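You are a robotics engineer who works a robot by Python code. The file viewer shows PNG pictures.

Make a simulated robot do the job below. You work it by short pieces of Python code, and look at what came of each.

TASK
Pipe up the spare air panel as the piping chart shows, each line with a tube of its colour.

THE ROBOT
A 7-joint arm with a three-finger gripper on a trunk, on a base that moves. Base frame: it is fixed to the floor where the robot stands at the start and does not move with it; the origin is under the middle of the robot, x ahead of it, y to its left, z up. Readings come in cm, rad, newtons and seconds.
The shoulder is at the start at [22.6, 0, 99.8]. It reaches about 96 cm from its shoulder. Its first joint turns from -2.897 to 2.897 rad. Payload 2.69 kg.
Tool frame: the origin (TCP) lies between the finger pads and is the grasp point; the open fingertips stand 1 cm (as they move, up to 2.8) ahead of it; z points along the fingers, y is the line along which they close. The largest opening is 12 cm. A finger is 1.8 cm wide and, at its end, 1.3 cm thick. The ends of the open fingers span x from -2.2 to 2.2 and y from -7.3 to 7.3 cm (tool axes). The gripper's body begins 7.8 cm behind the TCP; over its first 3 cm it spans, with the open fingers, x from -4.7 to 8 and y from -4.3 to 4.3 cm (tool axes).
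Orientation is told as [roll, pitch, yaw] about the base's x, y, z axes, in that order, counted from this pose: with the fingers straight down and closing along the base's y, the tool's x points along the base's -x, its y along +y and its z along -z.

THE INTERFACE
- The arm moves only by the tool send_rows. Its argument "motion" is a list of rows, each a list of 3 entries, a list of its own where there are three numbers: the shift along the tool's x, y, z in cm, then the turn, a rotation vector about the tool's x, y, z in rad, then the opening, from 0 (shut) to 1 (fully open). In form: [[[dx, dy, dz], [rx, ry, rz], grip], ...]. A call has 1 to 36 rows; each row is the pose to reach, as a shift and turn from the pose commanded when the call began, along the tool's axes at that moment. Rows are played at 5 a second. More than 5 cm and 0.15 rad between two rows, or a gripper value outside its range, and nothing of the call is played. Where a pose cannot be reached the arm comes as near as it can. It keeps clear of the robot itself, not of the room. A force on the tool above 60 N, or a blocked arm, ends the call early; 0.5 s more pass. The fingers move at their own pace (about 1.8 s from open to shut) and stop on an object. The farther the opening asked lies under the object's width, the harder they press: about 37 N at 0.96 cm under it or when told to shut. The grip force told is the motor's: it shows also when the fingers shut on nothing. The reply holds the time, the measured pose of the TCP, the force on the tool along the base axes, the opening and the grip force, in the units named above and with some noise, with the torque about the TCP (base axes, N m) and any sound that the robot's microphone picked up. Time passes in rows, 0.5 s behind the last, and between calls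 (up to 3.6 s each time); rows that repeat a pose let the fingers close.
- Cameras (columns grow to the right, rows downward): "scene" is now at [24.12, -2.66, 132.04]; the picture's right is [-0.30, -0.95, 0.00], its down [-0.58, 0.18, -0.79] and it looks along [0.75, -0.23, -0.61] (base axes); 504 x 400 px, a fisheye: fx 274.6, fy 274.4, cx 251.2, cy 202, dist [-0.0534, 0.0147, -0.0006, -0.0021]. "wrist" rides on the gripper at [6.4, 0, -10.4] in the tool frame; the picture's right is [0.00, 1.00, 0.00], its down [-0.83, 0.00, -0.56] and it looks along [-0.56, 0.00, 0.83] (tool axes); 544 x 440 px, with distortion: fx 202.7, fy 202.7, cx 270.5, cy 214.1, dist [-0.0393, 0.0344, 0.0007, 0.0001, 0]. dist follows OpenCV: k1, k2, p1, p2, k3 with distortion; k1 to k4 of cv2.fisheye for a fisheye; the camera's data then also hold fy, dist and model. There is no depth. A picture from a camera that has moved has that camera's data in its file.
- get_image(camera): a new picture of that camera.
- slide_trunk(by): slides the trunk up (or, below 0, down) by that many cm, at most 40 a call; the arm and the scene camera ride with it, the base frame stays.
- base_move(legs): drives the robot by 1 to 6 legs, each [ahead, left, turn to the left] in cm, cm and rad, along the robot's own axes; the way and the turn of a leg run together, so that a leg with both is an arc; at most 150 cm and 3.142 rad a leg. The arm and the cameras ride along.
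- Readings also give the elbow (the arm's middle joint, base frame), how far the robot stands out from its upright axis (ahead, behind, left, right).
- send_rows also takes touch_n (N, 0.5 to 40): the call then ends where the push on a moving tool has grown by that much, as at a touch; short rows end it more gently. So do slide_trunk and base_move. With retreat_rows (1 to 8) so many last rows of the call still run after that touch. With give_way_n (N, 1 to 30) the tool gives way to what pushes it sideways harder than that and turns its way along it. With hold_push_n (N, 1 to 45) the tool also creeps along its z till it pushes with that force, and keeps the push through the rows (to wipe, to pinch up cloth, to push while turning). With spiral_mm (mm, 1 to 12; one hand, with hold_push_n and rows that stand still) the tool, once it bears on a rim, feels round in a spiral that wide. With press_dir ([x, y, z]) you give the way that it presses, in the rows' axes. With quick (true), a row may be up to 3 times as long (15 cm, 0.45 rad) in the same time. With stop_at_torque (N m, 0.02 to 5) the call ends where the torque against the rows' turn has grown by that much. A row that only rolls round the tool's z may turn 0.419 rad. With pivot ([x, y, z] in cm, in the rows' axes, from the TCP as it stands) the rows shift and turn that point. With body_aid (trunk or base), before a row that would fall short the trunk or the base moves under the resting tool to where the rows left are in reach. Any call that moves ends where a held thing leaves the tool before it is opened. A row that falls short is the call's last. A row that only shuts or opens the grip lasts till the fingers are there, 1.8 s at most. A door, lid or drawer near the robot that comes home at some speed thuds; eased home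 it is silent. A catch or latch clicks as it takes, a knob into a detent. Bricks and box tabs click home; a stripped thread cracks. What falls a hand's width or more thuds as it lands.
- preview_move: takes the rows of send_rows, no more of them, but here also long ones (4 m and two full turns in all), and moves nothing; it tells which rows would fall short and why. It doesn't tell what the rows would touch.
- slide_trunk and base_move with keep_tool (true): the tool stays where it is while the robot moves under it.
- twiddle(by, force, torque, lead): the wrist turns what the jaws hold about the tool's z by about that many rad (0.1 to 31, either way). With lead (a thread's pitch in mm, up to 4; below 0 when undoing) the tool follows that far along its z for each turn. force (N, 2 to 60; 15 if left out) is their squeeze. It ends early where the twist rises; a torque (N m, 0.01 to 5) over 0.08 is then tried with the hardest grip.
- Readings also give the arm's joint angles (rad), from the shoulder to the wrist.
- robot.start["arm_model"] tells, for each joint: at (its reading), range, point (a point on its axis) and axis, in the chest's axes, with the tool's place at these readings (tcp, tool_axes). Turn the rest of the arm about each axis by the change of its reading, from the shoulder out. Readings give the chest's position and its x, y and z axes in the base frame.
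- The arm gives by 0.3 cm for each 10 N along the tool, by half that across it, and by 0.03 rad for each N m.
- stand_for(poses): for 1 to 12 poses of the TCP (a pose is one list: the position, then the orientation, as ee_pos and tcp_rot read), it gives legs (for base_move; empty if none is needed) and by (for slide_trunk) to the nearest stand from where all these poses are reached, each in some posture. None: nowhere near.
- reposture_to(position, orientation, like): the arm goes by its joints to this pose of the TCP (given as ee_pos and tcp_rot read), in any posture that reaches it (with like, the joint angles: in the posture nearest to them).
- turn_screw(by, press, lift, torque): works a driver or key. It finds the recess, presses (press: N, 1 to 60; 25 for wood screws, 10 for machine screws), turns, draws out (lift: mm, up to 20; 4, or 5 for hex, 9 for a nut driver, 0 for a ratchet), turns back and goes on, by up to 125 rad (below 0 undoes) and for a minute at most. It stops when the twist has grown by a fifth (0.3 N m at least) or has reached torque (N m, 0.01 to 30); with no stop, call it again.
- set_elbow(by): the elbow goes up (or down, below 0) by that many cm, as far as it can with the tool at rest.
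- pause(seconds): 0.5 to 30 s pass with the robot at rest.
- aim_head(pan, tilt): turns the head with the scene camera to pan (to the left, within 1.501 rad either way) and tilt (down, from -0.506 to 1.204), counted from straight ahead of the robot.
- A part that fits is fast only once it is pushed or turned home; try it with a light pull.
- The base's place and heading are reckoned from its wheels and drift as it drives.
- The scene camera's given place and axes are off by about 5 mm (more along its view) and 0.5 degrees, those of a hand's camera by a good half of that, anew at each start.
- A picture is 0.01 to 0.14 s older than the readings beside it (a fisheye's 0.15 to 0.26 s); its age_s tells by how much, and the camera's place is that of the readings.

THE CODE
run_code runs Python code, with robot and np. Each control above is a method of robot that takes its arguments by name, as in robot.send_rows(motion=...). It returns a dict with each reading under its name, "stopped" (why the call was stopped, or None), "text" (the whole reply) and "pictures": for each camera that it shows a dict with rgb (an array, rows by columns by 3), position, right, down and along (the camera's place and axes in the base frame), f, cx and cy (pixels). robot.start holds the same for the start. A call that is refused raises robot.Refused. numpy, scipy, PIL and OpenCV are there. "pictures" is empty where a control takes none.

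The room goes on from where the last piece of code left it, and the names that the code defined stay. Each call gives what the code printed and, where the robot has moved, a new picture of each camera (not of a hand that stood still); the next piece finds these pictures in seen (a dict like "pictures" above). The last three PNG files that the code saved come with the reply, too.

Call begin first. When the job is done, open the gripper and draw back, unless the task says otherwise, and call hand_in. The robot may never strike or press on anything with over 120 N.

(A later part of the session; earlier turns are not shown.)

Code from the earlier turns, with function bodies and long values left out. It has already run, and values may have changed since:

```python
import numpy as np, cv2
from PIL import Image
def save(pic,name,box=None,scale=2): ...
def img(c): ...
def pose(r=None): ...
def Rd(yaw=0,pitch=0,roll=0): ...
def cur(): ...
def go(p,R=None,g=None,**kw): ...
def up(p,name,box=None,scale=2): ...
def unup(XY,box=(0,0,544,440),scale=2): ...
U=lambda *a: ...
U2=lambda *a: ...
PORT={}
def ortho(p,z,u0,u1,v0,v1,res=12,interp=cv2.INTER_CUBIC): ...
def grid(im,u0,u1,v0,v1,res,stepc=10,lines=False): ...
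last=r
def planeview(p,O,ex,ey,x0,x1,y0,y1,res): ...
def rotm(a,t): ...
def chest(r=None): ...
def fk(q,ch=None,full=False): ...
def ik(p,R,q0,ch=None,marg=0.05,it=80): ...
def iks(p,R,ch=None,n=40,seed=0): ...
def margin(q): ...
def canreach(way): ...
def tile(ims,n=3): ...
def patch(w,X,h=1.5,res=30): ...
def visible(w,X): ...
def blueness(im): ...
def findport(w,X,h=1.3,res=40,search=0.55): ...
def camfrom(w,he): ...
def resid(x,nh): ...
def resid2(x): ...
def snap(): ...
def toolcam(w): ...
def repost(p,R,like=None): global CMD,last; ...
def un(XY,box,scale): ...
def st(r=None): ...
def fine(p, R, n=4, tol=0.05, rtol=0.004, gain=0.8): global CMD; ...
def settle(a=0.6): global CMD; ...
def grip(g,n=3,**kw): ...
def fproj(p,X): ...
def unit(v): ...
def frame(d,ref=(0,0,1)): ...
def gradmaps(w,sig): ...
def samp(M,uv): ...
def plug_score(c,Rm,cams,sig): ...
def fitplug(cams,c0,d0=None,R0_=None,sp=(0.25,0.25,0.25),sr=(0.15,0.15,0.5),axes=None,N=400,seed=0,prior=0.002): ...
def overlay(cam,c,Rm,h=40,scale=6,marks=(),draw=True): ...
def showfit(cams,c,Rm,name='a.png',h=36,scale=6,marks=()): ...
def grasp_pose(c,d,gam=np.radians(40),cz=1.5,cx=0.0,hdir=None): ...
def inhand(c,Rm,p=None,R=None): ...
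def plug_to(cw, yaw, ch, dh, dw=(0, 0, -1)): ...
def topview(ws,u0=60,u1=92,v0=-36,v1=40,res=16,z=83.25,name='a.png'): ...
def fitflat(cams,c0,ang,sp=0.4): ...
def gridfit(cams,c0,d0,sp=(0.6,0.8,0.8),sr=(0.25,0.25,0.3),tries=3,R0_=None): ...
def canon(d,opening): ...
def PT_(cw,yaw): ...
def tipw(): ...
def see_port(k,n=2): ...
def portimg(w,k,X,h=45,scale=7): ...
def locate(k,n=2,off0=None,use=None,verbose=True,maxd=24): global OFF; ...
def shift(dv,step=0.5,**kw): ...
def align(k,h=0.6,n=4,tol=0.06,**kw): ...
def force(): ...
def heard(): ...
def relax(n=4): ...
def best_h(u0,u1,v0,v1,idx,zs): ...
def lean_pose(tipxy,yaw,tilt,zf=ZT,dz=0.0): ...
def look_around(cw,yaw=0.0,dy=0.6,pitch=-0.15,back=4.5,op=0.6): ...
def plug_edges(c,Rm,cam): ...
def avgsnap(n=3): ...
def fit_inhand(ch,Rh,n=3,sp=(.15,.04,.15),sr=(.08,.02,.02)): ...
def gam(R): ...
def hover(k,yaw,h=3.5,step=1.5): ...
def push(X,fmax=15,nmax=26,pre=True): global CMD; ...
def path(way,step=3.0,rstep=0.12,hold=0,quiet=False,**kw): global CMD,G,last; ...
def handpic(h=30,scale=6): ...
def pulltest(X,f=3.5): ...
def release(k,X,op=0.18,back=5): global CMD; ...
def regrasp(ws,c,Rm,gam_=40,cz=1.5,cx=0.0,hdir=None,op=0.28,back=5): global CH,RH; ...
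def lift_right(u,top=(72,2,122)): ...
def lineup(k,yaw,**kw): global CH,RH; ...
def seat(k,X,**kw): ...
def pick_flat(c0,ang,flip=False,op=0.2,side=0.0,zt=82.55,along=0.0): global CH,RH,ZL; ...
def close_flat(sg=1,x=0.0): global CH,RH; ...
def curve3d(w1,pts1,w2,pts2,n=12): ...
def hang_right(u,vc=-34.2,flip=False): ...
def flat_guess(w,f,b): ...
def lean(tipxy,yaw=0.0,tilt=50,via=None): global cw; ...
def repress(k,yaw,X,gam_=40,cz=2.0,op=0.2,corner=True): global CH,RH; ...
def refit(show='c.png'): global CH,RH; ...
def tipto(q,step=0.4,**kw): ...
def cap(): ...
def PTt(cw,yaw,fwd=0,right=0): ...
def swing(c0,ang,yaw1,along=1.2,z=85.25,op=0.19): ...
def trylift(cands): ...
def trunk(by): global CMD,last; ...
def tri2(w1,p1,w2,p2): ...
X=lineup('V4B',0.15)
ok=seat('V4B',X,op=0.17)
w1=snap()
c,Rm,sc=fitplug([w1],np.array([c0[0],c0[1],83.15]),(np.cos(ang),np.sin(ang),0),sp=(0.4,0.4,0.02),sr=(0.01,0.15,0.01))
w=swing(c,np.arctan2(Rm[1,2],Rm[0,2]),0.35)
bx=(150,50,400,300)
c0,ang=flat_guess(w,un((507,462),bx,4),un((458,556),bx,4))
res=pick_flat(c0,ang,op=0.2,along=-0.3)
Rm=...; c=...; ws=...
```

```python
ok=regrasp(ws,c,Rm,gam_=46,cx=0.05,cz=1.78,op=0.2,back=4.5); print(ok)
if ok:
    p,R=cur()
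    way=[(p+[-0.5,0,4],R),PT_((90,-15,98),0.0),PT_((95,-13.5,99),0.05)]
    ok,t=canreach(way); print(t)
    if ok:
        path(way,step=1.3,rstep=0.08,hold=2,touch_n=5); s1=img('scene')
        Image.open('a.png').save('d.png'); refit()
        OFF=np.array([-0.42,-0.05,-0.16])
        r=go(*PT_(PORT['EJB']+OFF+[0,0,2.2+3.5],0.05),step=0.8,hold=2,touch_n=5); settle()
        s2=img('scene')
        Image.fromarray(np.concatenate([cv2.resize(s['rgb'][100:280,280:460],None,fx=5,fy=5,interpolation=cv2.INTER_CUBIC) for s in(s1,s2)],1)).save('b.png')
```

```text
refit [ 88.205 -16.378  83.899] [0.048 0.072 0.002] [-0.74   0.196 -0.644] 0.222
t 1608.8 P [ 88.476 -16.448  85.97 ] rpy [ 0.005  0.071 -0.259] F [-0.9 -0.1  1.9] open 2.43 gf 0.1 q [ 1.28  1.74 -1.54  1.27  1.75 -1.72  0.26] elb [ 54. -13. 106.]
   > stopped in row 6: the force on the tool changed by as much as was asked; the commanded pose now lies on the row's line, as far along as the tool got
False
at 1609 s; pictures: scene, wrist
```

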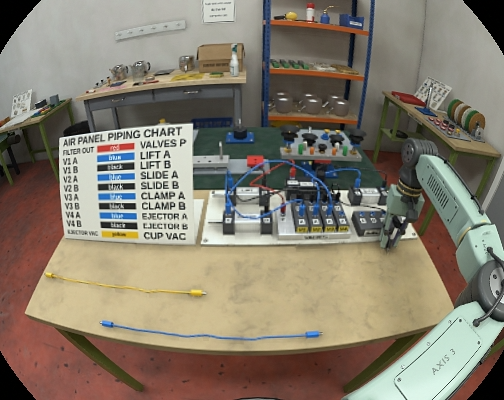

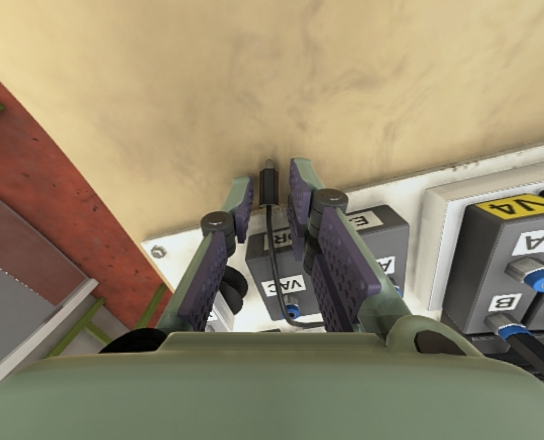

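```python
shift((-0.2,0,1.5),step=0.7,quiet=True)
c=np.array([88.205,-16.378,83.899])
ok=regrasp(ws,c,Rm,gam_=50,cx=-0.08,cz=1.85,op=0.19,back=3.5); print(ok)
```

```text
refit [ 88.145 -16.547  83.859] [-0.06  -0.169 -0.04 ] [-0.744  0.193 -0.64 ] 0.211
t 1612.9 P [ 88.071 -16.512  86.   ] rpy [ 0.004  0.007 -0.258] F [-1.1 -0.4  0.2] open 2.3 gf 0.0 q [ 1.33  1.74 -1.52  1.35  1.73 -1.66  0.29] elb [ 52. -14. 106.]
before closing [-0.095 -0.024  2.14 ] [ 0.764 -0.006  0.645]
t 1614.4 P [ 88.081 -16.508  86.   ] rpy [ 0.004  0.007 -0.258] F [ 0.1  0.  -0.1] open 1.41 gf 36.7 q [ 1.33  1.74 -1.52  1.35  1.73 -1.66  0.29] elb [ 52. -14. 106.]
in hand [-0.155  0.03   2.261] 57.0 0.203
False
at 1614 s; pictures: scene, wrist, a.png
```

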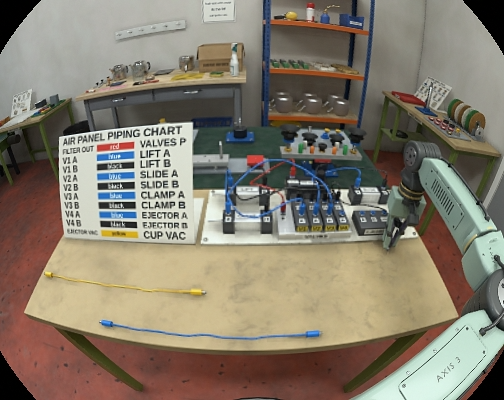

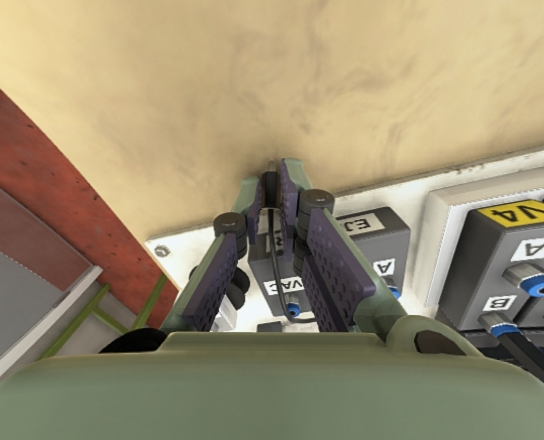

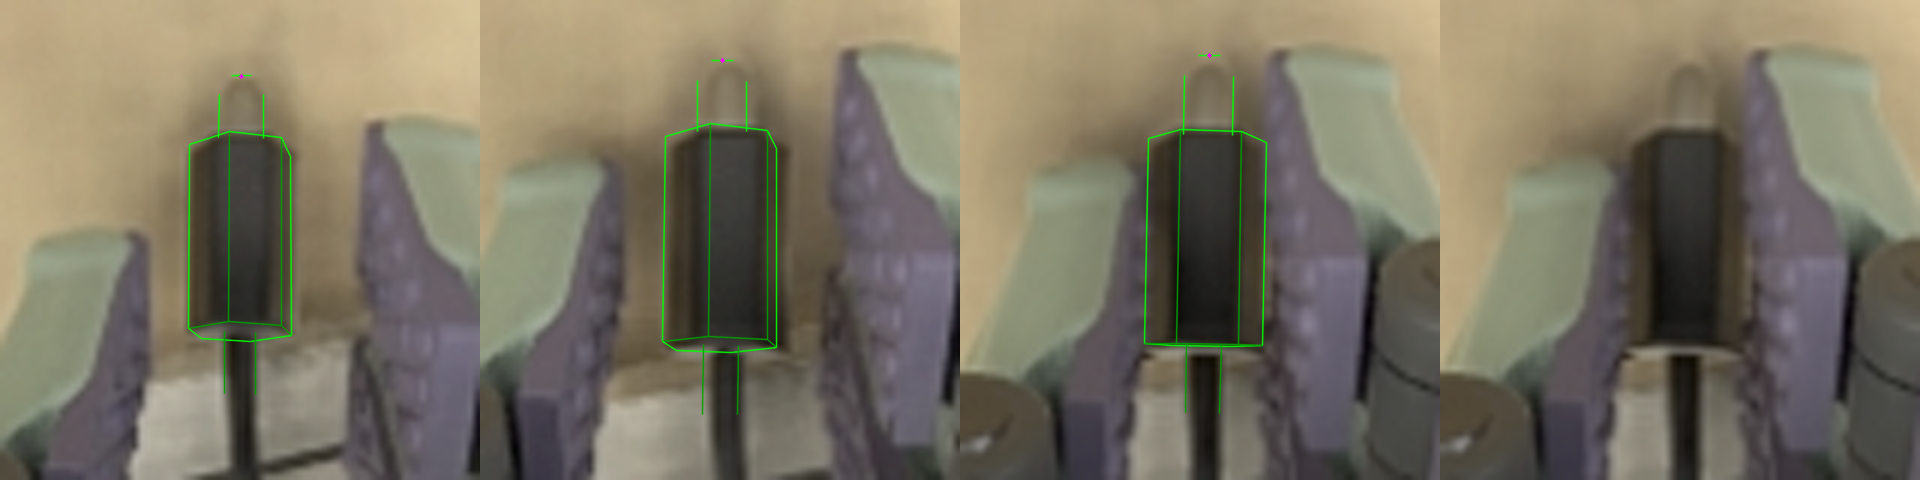

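```python
grip(0.17,quiet=True); settle()
p,R=pose(); r=go(p+[0.05,0,-0.35],R,step=0.12,touch_n=3,hold=1); print(pose()[0])
grip(0)
g=np.radians(51); CH=np.array([-0.05,0.03,2.14-(p[2]-pose()[0][2])]); RH=canon((np.sin(g),0,np.cos(g)),last['opening']); print(CH)
refit()
```

```text
t 1616.8 P [ 88.068 -16.503  85.99 ] rpy [ 0.004  0.007 -0.258] F [-0.2 -0.8  1. ] open 2.04 gf 0.0 q [ 1.33  1.74 -1.52  1.35  1.72 -1.66  0.29] elb [ 52. -14. 105.]
   > stopped in row 3: the force on the tool changed by as much as was asked; the commanded pose now lies on the row's line, as far along as the tool got
[ 88.068 -16.503  85.99 ]
t 1618.3 P [ 88.068 -16.503  85.99 ] rpy [ 0.004  0.007 -0.258] F [ 0.  -0.   0.2] open 1.4 gf 36.7 q [ 1.33  1.74 -1.52  1.35  1.72 -1.66  0.29] elb [ 52. -14. 105.]
[-0.05  0.03  2.13]
[([-0.24, 0.03, 2.34], 55.9, 0.208), ([-0.23, 0.03, 2.35], 56.6, 0.208), ([-0.23, 0.04, 2.35], 57.7, 0.208)] was [-0.05  0.03  2.13] 51.0
at 1618 s; pictures: scene, wrist, c.png
```

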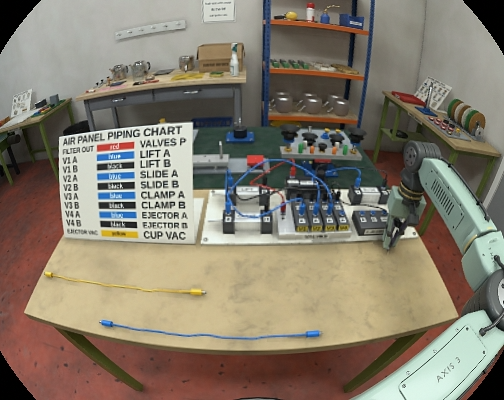

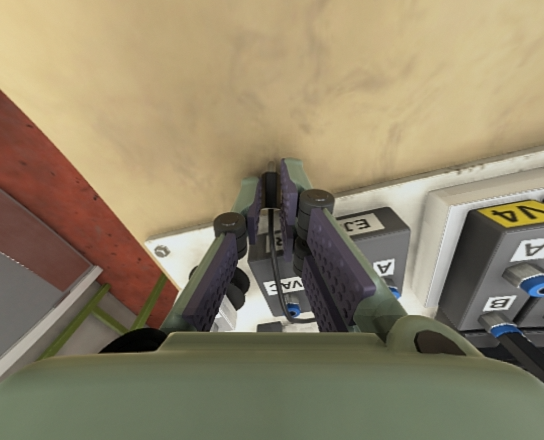

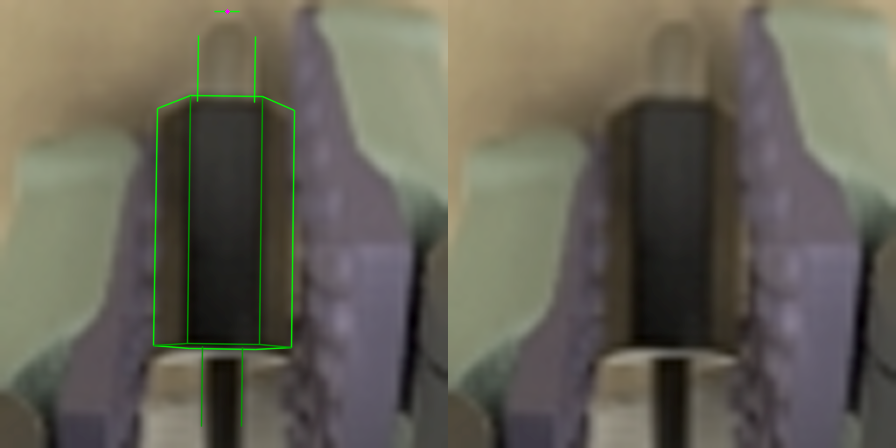

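```python
g=np.radians(52); CH=np.array([-0.14,0.03,2.2]); RH=canon((np.sin(g),0,np.cos(g)),last['opening'])
p,R=cur()
way=[(p+[-0.5,0,4],R),PT_((90,-15,98),0.0),PT_((95,-13.5,99),0.05)]
ok,t=canreach(way); print(t)
if ok:
    path(way,step=1.3,rstep=0.08,hold=2,touch_n=5); s1=img('scene')
    OFF=np.array([-0.42,-0.05,-0.16])
    r=go(*PT_(PORT['EJB']+OFF+[0,0,2.2+3.5],0.05),step=0.8,hold=2,touch_n=5); settle()
    s2=img('scene')
    Image.fromarray(np.concatenate([cv2.resize(s['rgb'][100:280,280:460],None,fx=5,fy=5,interpolation=cv2.INTER_CUBIC) for s in(s1,s2)],1)).save('b.png')
def multifit(starts):
    w=toolcam(avgsnap(6)); ims=[]; out=[]
    for g0,c0_ in starts:
        g=np.radians(g0)
        c_,R_,s_=fitplug([w],np.array(c0_),R0_=canon((np.sin(g),0,np.cos(g)),last['opening']),sp=(.08,.03,.08),sr=(.06,.012,.02),prior=0.001)
        print(c_,gam(R_),R_[:,2],round(s_,3)); ims.append(overlay(w,c_,R_,32,7)); out.append((c_,R_))
    ims.append(overlay(w,c_,None,32,7)); Image.fromarray(np.concatenate(ims,1)).save('c.png'); return out
fits=multifit([(50,(-0.12,0.03,2.15)),(53,(-0.15,0.03,2.25)),(56,(-0.2,0.03,2.3))])
```

```text
every row is in reach
t 1626.3 P [ 93.144 -13.626 100.05 ] rpy [-0.007 -0.907  0.051] F [ 0.4 -0.5 -0.1] open 1.4 gf 37.0 q [ 1.64  1.54 -1.17  1.8   1.52 -1.07  0.13] elb [ 41. -17. 100.]
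t 1629.2 P [ 94.341 -13.28   94.45 ] rpy [-0.007 -0.907  0.051] F [-0.2 -0.2  0. ] open 1.4 gf 36.7 q [ 1.63  1.45 -1.25  1.83  1.41 -1.01  0.14] elb [ 42. -17.  97.]
[-0.219  0.044  2.207] 51.0 [0.777 0.002 0.629] 0.232
[-0.245  0.038  2.257] 50.7 [0.774 0.007 0.633] 0.232
[-0.263  0.039  2.292] 51.1 [0.778 0.007 0.628] 0.232
at 1629 s; pictures: scene, wrist, b.png, c.png
```

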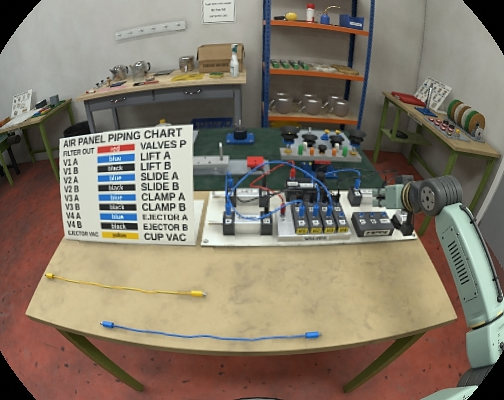

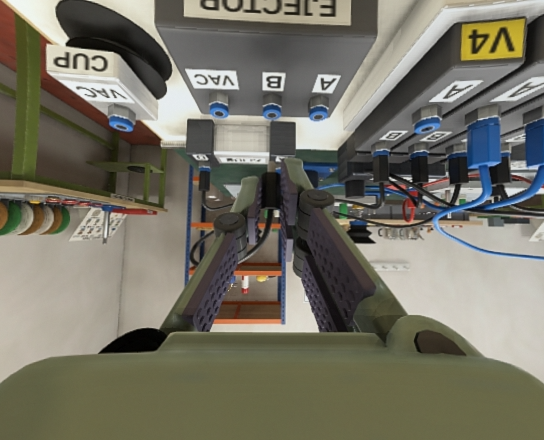

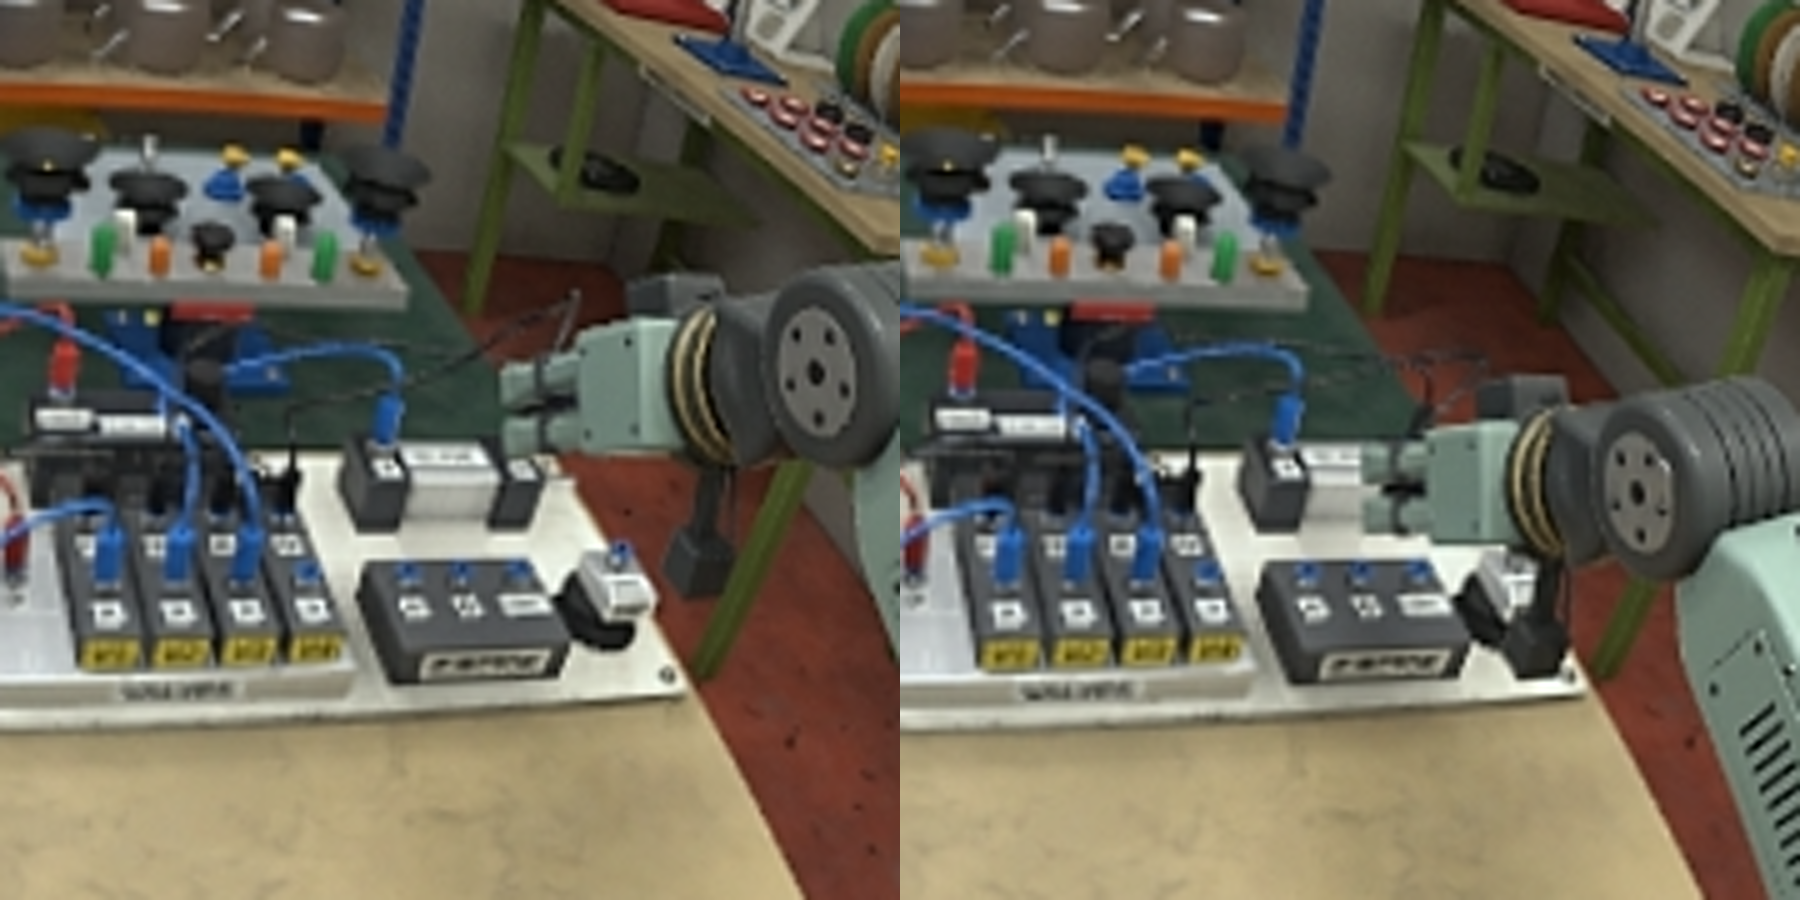

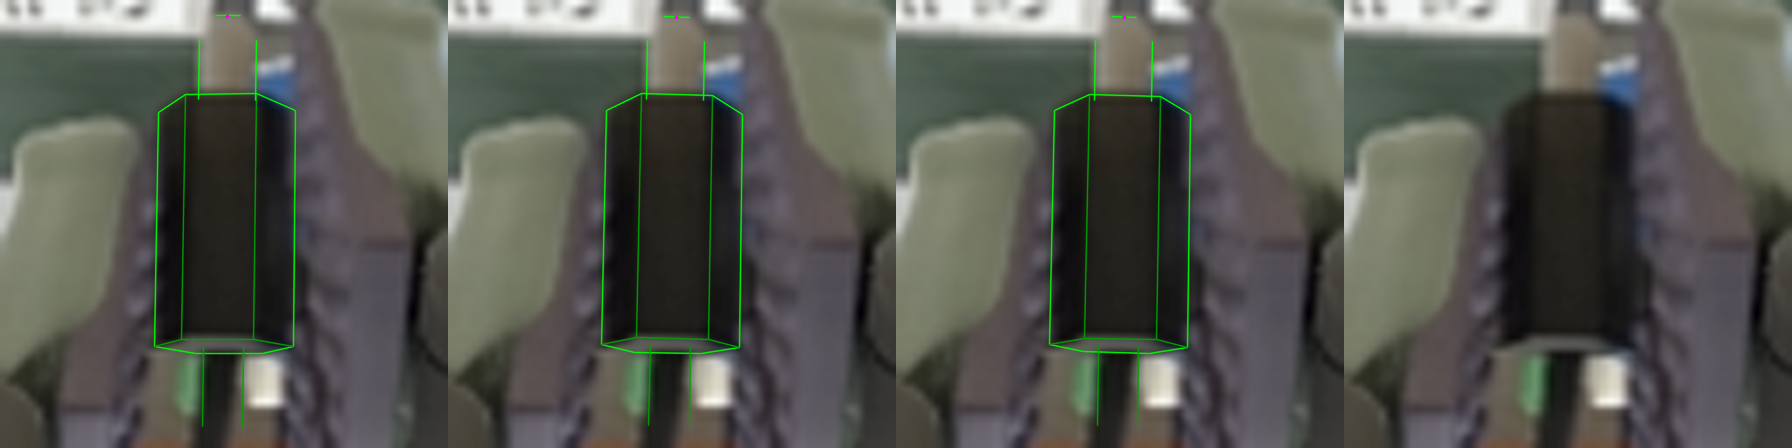

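```python
g=np.radians(51); CH=np.array([-0.21,0.04,2.2]); RH=canon((np.sin(g),0,np.cos(g)),last['opening'])
hover('EJB',0.05)
X=lineup('EJB',0.05); print(X,CH,gam(RH))
Image.open('a.png').save('b.png')
ok=seat('EJB',X,op=0.17)
```

```text
t 1629.9 P [ 94.673 -13.385  94.38 ] rpy [ 0.004 -0.892  0.048] F [ 0.2 -0.  -0.4] open 1.4 gf 37.1 q [ 1.62  1.46 -1.25  1.81  1.43 -1.02  0.13] elb [ 42. -17.  97.]
off [-0.379 -0.001 -0.157] rot [-0.003 -0.001  0.001] sd [0.021 0.011 0.015] {'V4A': [0.0, 0.1], 'EJA': [-0.0, -0.1], 'EJB': [0.0, 0.0], 'EJV': [-0.1, -0.1], 'CUP': [0.0, 0.0]}
in hand [-0.237  0.038  2.243] 50.9 0.23 was [-0.21  0.04  2.2 ] 51.0
off [-0.521 -0.022 -0.172] rot [-0.004 -0.    -0.001] sd [0.045 0.012 0.024] {'EJA': [0.2, -0.0], 'EJB': [-0.1, 0.1], 'EJV': [-0.0, -0.1], 'CUP': [0.1, -0.1]}
  tip error [0.001 0.098 0.019]
off [-0.685 -0.005 -0.2  ] rot [-0.002 -0.     0.001] sd [0.098 0.012 0.043] {'EJB': [-0.0, 0.0], 'EJV': [0.1, -0.1]}
  tip error [-0.052 -0.027  0.072] axis [ 0.005  0.006 -1.   ]
[ 96.012 -13.22   87.535] [-0.224  0.039  2.221] 50.9
0 [ 0.444 -0.009 -0.015] [0.  0.1 0. ] 1.4 []
1 [ 0.414  0.011 -0.055] [ 0.1 -0.5 -0. ] 1.4 []
2 [ 0.459 -0.009 -0.088] [ 3.4 -2.5  1.8] 1.4 []
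3 [ 0.583  0.11  -0.298] [ 1.1 -0.8  1.6] 1.4 []
4 [ 0.513 -0.052 -0.242] [-1.5 -0.3  3.1] 1.4 []
5 [ 0.605 -0.05  -0.358] [-0.2 -0.1  3.8] 1.4 []
6 [ 0.444  0.062 -0.536] [-0.4 -0.3  5.6] 1.4 []
7 [ 0.582  0.127 -0.601] [ 1.2 -0.6  7.2] 1.4 []
8 [ 0.588  0.121 -0.655] [-1.5 -0.3  8.8] 1.4 []
9 [ 0.502  0.085 -0.645] [ 1.1 -0.3 10.5] 1.4 []
10 [ 0.502  0.089 -0.685] [-0.9  0.1 11.5] 1.4 []
11 [ 0.639 -0.106 -1.043] [-1.1  0.2  9.1] 1.4 ['heard: snap']
12 [ 0.646 -0.11  -1.045] [-1.3  1.4 10.9] 1.4 []
13 [ 0.641 -0.105 -1.053] [ 2.1 -0.  15.2] 1.4 []
snapped True
pull [-1.4  0.1 -4.7] moved [ 0.    -0.002  0.001] []
holds True
relaxed [ 1.3  0.2 -0.3]
t 1655.0 P [ 90.726 -13.714  93.01 ] rpy [ 0.001 -0.888  0.05 ] F [0.2 0.1 0.2] open 2.03 gf 0.1 q [ 1.73  1.43 -1.26  1.91  1.44 -1.02  0.12] elb [ 38. -16.  96.]
at 1655 s; pictures: scene, wrist, b.png, a.png
```

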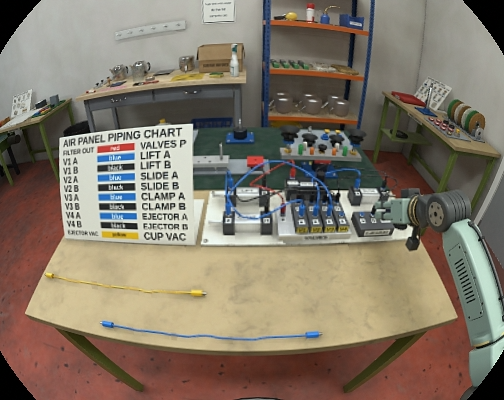

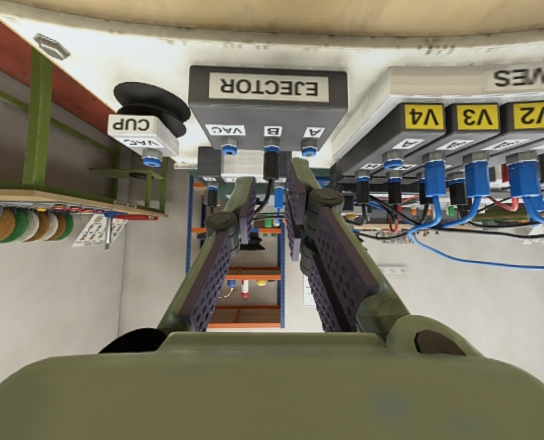

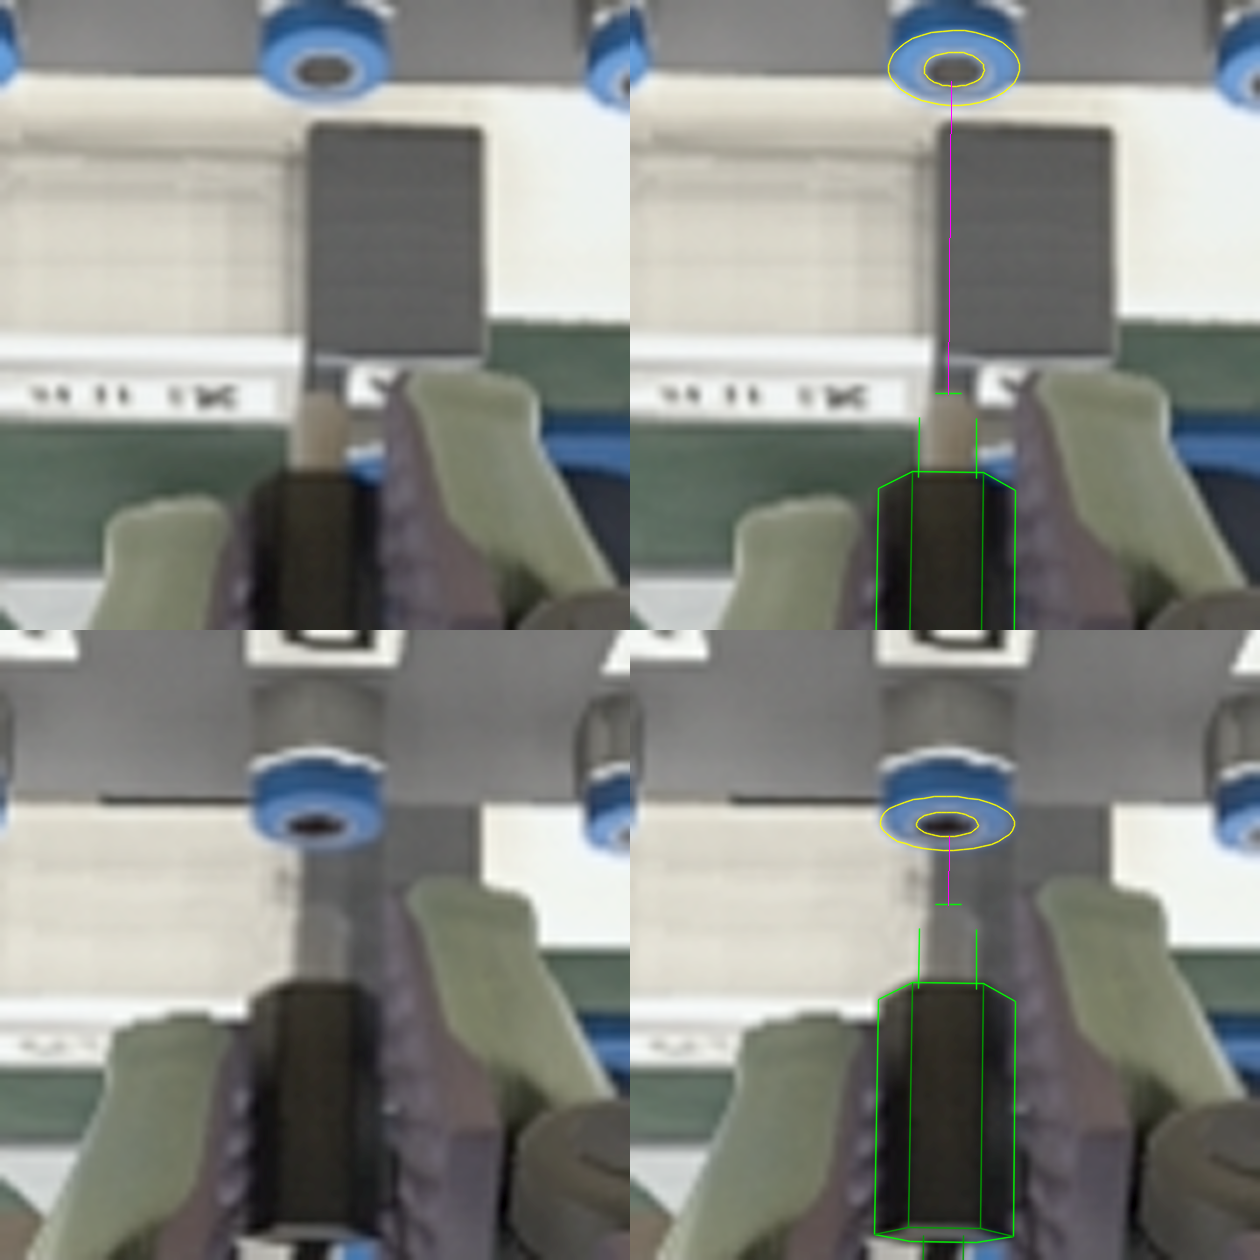

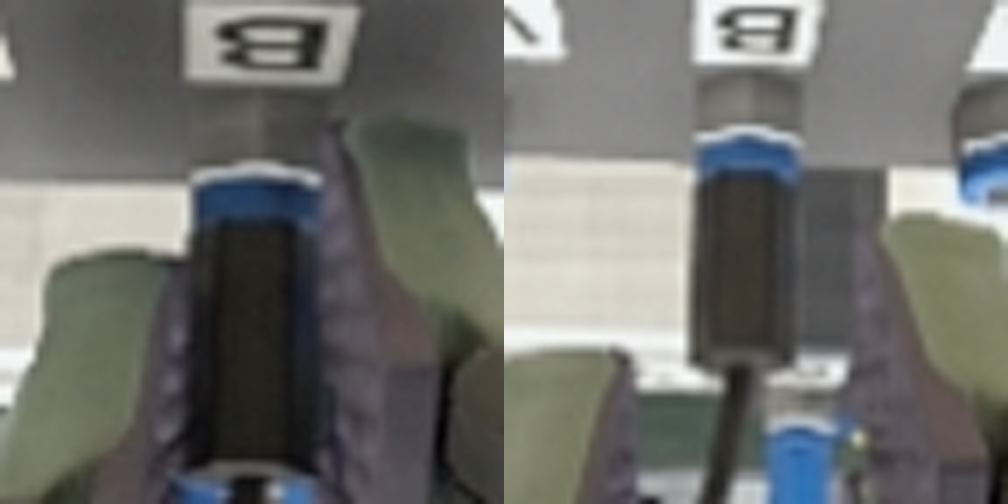

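```python
p,R=cur()
path([(p+[-5,0,6],R),((88,-12,106),Rd(0,-0.1),1.0)],step=2,hold=4); settle()
w=snap(); save(w,'b.png',(100,40,440,330),4); wA=w
save(img('scene'),'c.png',(280,130,440,270),6)
```

```text
t 1658.1 P [ 88.003 -12.031 105.96 ] rpy [ 0.004 -0.106 -0.001] F [0.2 0.1 0.2] open 12.02 gf 0.0 q [ 1.31  1.98 -1.29  1.27  1.89 -1.83  0.08] elb [ 52. -11. 116.]
at 1658 s; pictures: scene, wrist, b.png, c.png
```

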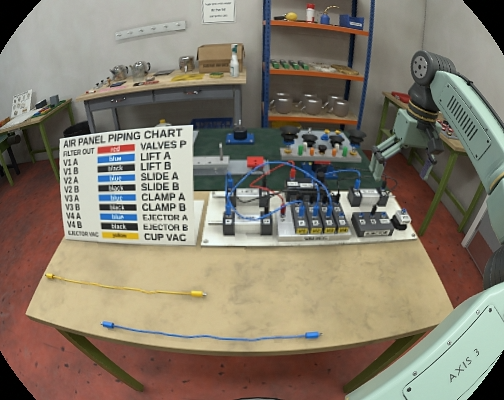

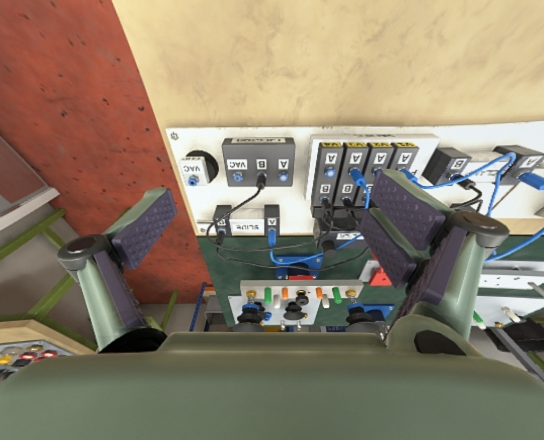

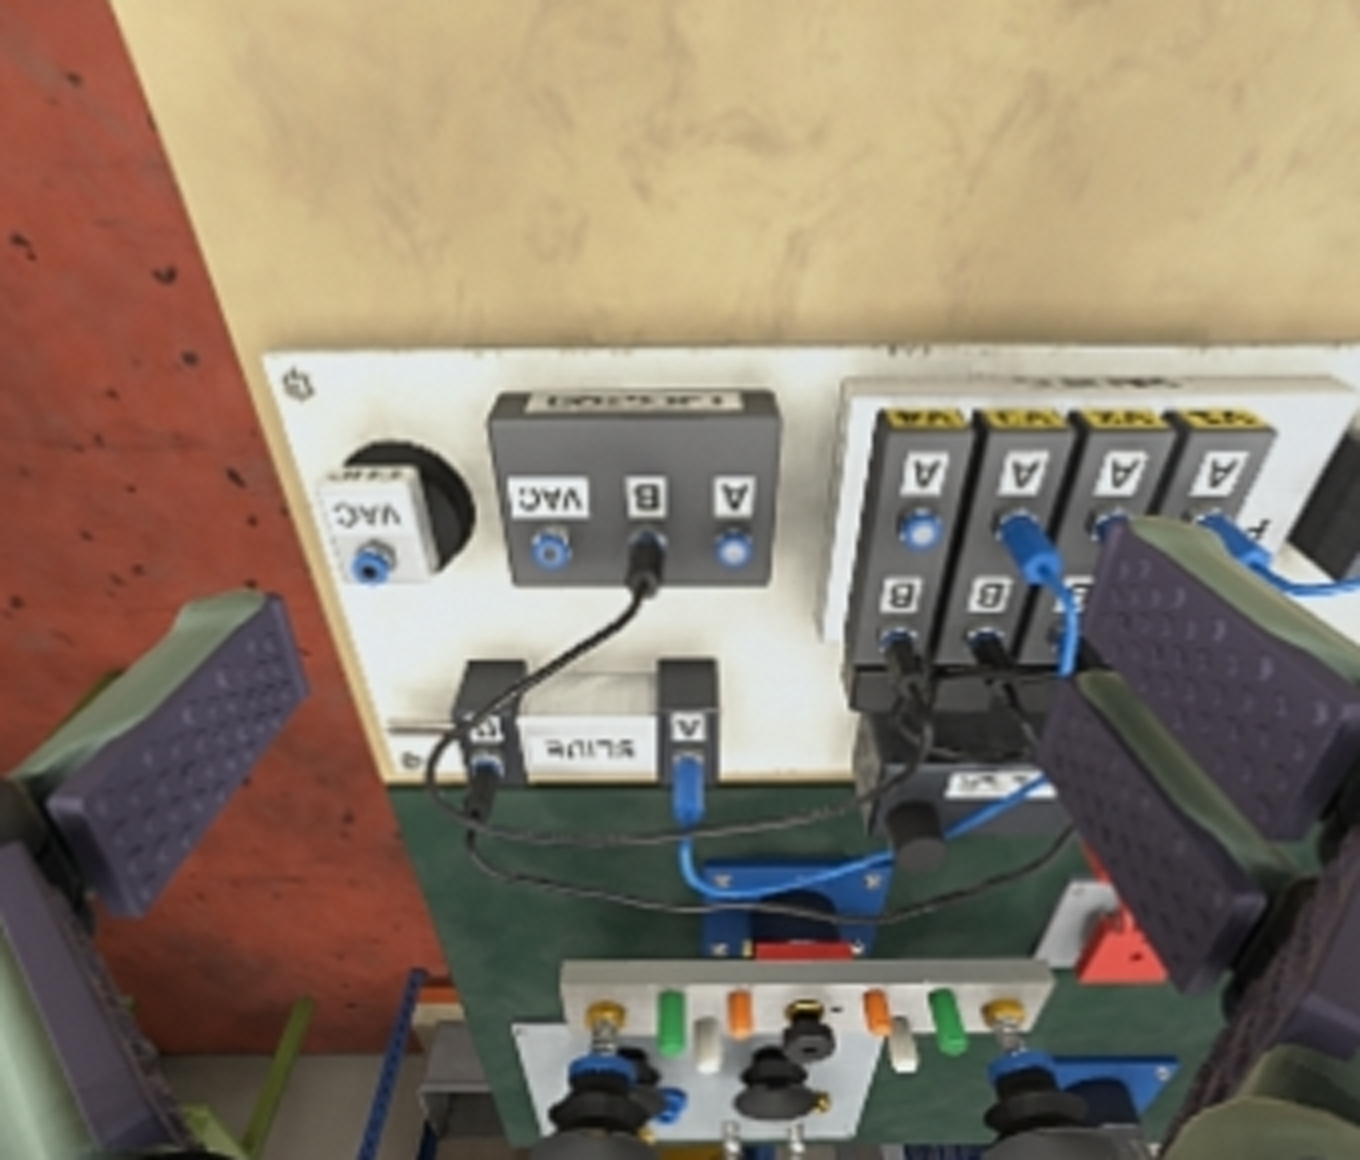

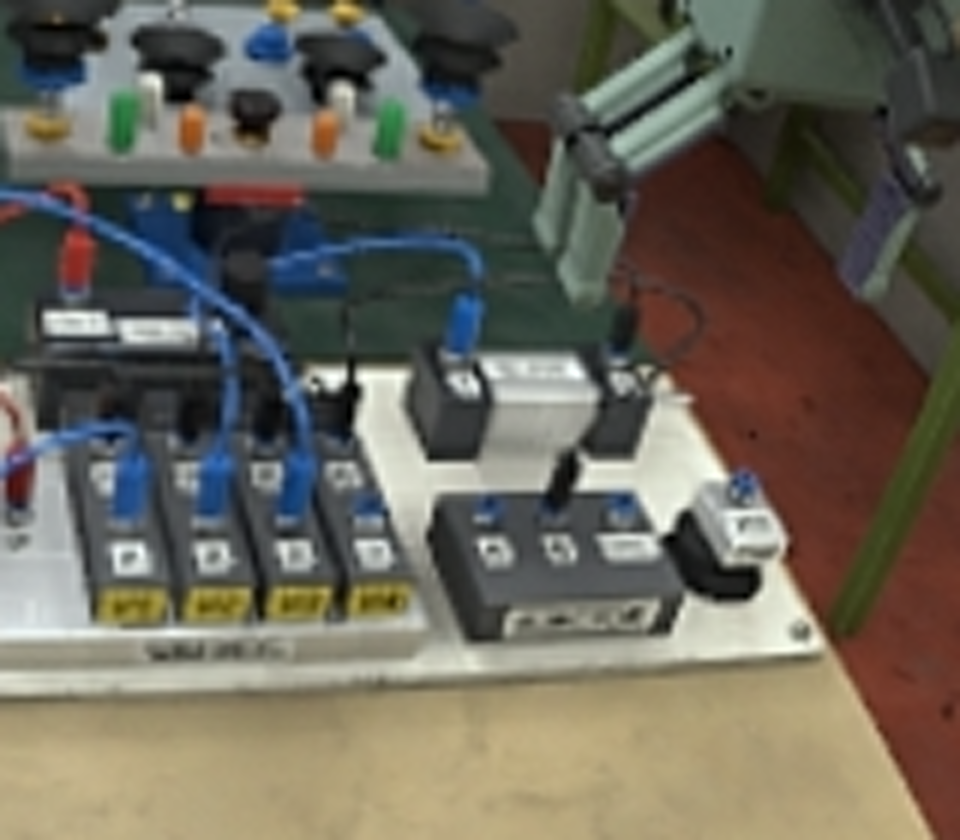

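```python
way=[((72,2,102),Rd(0.9,0),0.6),((66,8,96),Rd(1.5,0))]
ok,t=canreach(way); print(t)
if ok: path(way,step=2.5,hold=2); settle()
w=snap(); save(w,'b.png',None,2)
```

```text
every row is in reach
t 1661.4 P [66.092  7.868 95.84 ] rpy [0.003 0.005 1.502] F [-0.2  1.1 -0.2] open 7.2 gf 0.1 q [ 1.7   1.84 -1.02  2.36  2.15 -1.74 -0.71] elb [ 39. -15. 112.]
at 1661 s; pictures: scene, wrist, b.png
```

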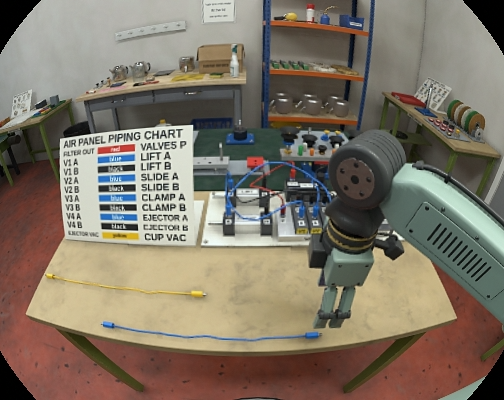

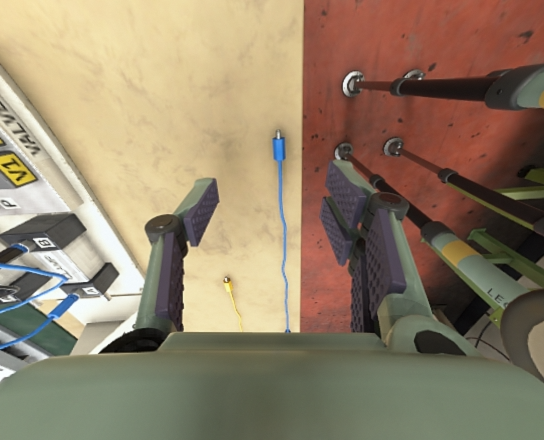

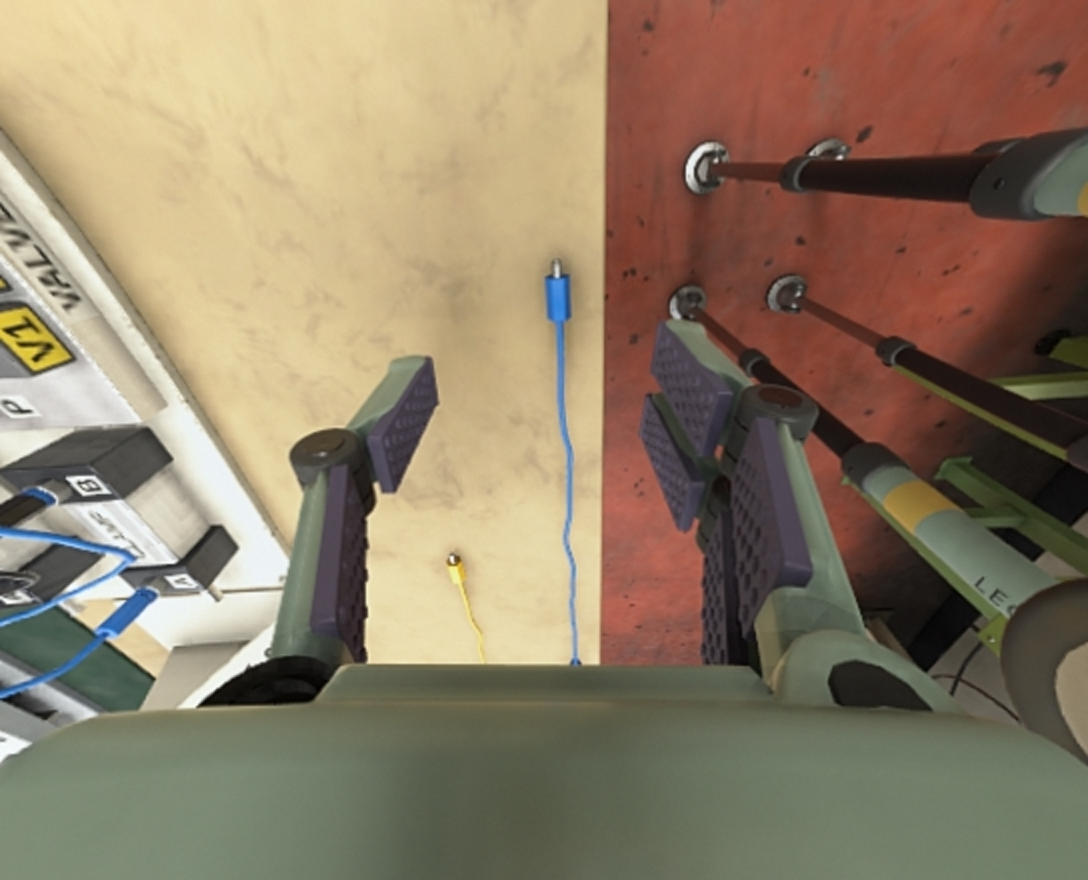

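```python
c0,ang=flat_guess(w,(278.7,138.5),(279.5,160))
res=pick_flat(c0,ang,op=0.2,along=0.0)
if res and 1.1<last['opening']<1.5:
    p,R=cur(); u=77
    path([(p+[1,-0.5,2.0],R),((74,2,87.0),Rd(1.9)),((78,-10,87.5),Rd(1.7)),((u,-22,87.5),Rd(1.57)),((u,-29,87.5),Rd(1.57))],step=1.5,quiet=True)
    ws,c,Rm=hang_right(u)
```

```text
guess [65.039  8.22  83.2  ] -1.5641629059038893
plug [65.017  8.179 83.149] [ 0.046 -0.999 -0.001] 0.236
plug [65.013  8.073 83.146] [ 0.002 -1.     0.005] 0.218
t 1666.3 P [65.098  8.204 84.85 ] rpy [-0.002 -0.001  1.588] F [-1.6 -0.3 -0.2] open 2.37 gf 0.0 q [ 1.72  1.68 -1.31  2.54  1.84 -1.62 -0.74] elb [ 39. -16. 106.]
   > stopped in row 12: the force on the tool changed by as much as was asked; the commanded pose now lies on the row's line, as far along as the tool got
down at [65.098  8.204 84.85 ] expected [65.013  8.073 84.77 ] touched True
t 1668.3 P [65.066  8.203 84.84 ] rpy [-0.002 -0.001  1.588] F [-0.2 -0.1  0. ] open 1.4 gf 36.5 q [ 1.72  1.68 -1.31  2.54  1.84 -1.62 -0.74] elb [ 39. -16. 106.]
in hand [0.145 0.031 1.652] [ 1.    -0.014 -0.002] 0.202
t 1684.8 P [ 78.483 -34.716  85.92 ] rpy [0.002 0.    2.072] F [ 0.4  0.2 -0.2] open 8.4 gf 0.0 q [ 1.46  1.65 -1.44  0.99  1.56 -1.72 -2.53] elb [ 48. -16. 104.]
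hanging [ 77.16  -33.239  79.435] [ 0.079 -0.59  -0.804] [0.997 0.065 0.05 ] 0.269
at 1685 s; pictures: scene, wrist, a.png, c.png
```

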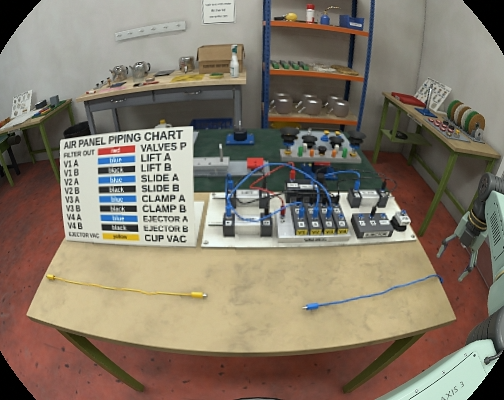

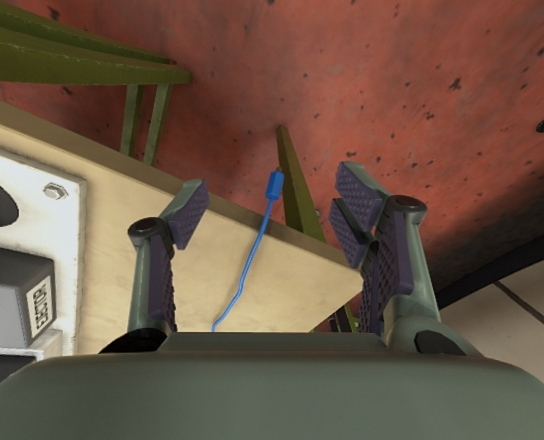

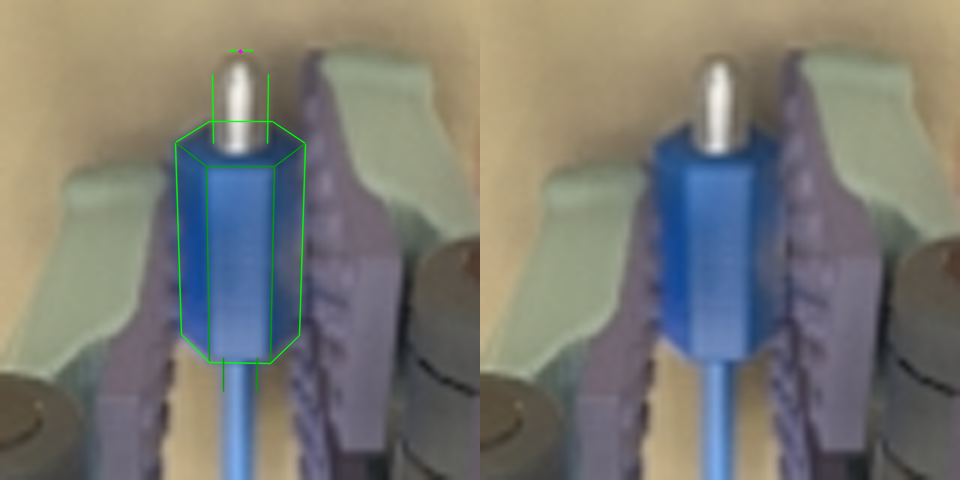

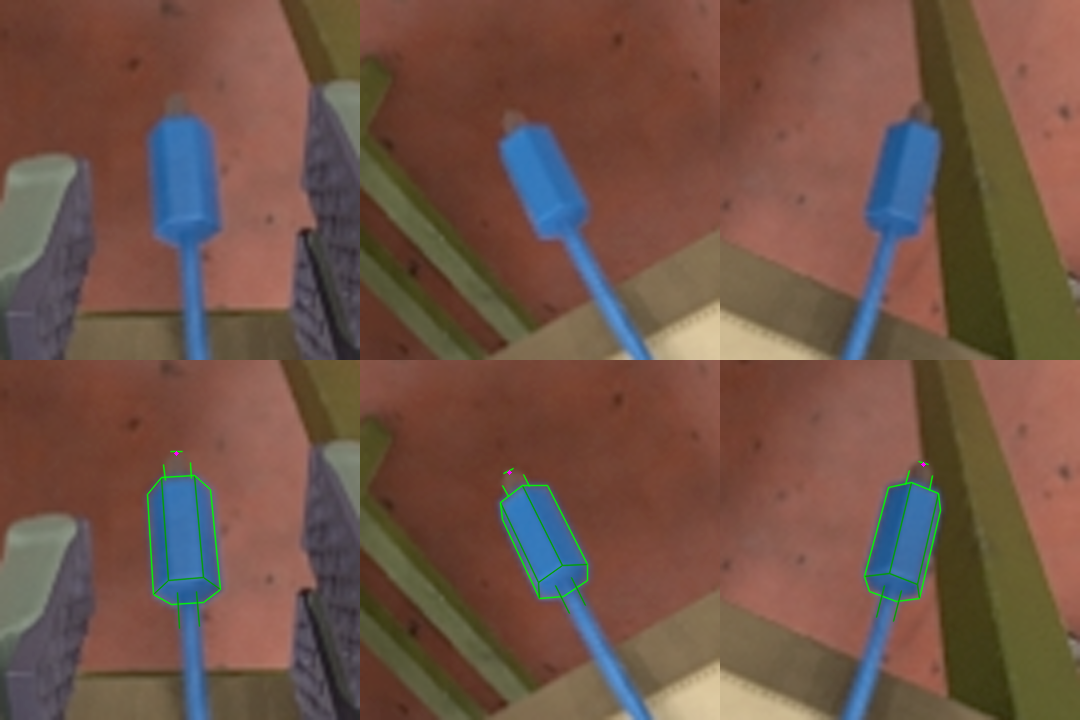

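```python
ok=regrasp(ws,c,Rm,gam_=41,cx=0.05,cz=1.75); print(ok)
if ok:
    p,R=cur()
    ok=trylift([[(p+[0,-1,7],R),((u+0.5,-27,96),Rd(1.5,-0.3)),PT_((76,-14,105),1.3),PT_((75,-2,116),1.1)],
                [(p+[0,-1,7],R),((u+0.5,-27,96),Rd(1.4,-0.3)),PT_((77,-14,105),1.1),PT_((77,-2,116),0.9)]])
if ok:
    ok=trylift([[PT_((76,-2,120),0.9),PT_((77,-3,122.5),0.4),PT_((75,-13,122.5),0.1)],[PT_((79,-2,122.5),0.3),PT_((77,-12,122),0.1)]])
if ok:
    robot.pause(seconds=1.5)
    p,R=cur(); go(p+[0,0,-7.5],R,step=1.0,hold=2)
    s1=img('scene')
    way=[PT_((84,-10,109),0.0),PT_((92,-8,102),0.05),PT_((94,-6.5,97.5),0.05)]
    ok,t=canreach(way); print(t)
    if ok: path(way,step=1.2,hold=3,touch_n=6)
    s2=img('scene')
    Image.fromarray(np.concatenate([cv2.resize(s['rgb'][100:320,270:490],None,fx=4,fy=4,interpolation=cv2.INTER_CUBIC) for s in(s1,s2)],1)).save('b.png')
    save(snap(),'c.png',(120,0,420,260),4)
```

```text
refit [ 76.99  -33.226  79.453] [-0.171  0.014  0.019] [ 0.083 -0.586 -0.806] 0.257
t 1688.5 P [ 76.976 -33.388  81.15 ] rpy [ 0.002 -0.082  1.714] F [-0.6 -0.1 -1.3] open 3.3 gf 0.0 q [ 1.49  1.53 -1.42  1.04  1.53 -1.73 -2.16] elb [ 47. -16. 101.]
before closing [-0.019 -0.04   1.704] [0.656 0.    0.755]
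t 1690.1 P [ 76.976 -33.388  81.15 ] rpy [ 0.002 -0.082  1.714] F [ 0.  -0.1 -0. ] open 1.4 gf 37.1 q [ 1.49  1.53 -1.42  1.04  1.53 -1.73 -2.16] elb [ 47. -16. 101.]
in hand [0.064 0.05  1.841] 40.6 0.229
True
every row is in reach
t 1698.1 P [ 74.377  -2.916 117.33 ] rpy [ 0.001 -0.709  1.099] F [-0.1 -0.2 -0.2] open 1.4 gf 37.3 q [ 1.73  1.86 -0.96  1.57  2.53 -1.73 -0.83] elb [ 38. -14. 114.]
every row is in reach
t 1703.0 P [ 73.87  -13.264 123.87 ] rpy [-0.006 -0.709  0.106] F [-0.  -0.3 -0.2] open 1.4 gf 37.2 q [ 1.86  1.91 -0.76  1.58  2.08 -1.61 -0.04] elb [ 33. -13. 116.]
t 1706.7 P [ 73.875 -13.305 116.39 ] rpy [-0.003 -0.709  0.103] F [ 0.   0.1 -0.2] open 1.4 gf 36.7 q [ 1.92  1.75 -0.81  1.8   2.   -1.53  0.  ] elb [ 31. -14. 111.]
every row is in reach
t 1718.3 P [92.891 -6.539 99.05 ] rpy [ 0.    -0.706  0.046] F [ 0.6  0.1 -0.5] open 1.4 gf 36.9 q [ 1.58  1.7  -1.28  1.88  1.57 -1.13  0.33] elb [ 44. -16. 108.]
at 1718 s; pictures: scene, wrist, a.png, b.png, c.png
```

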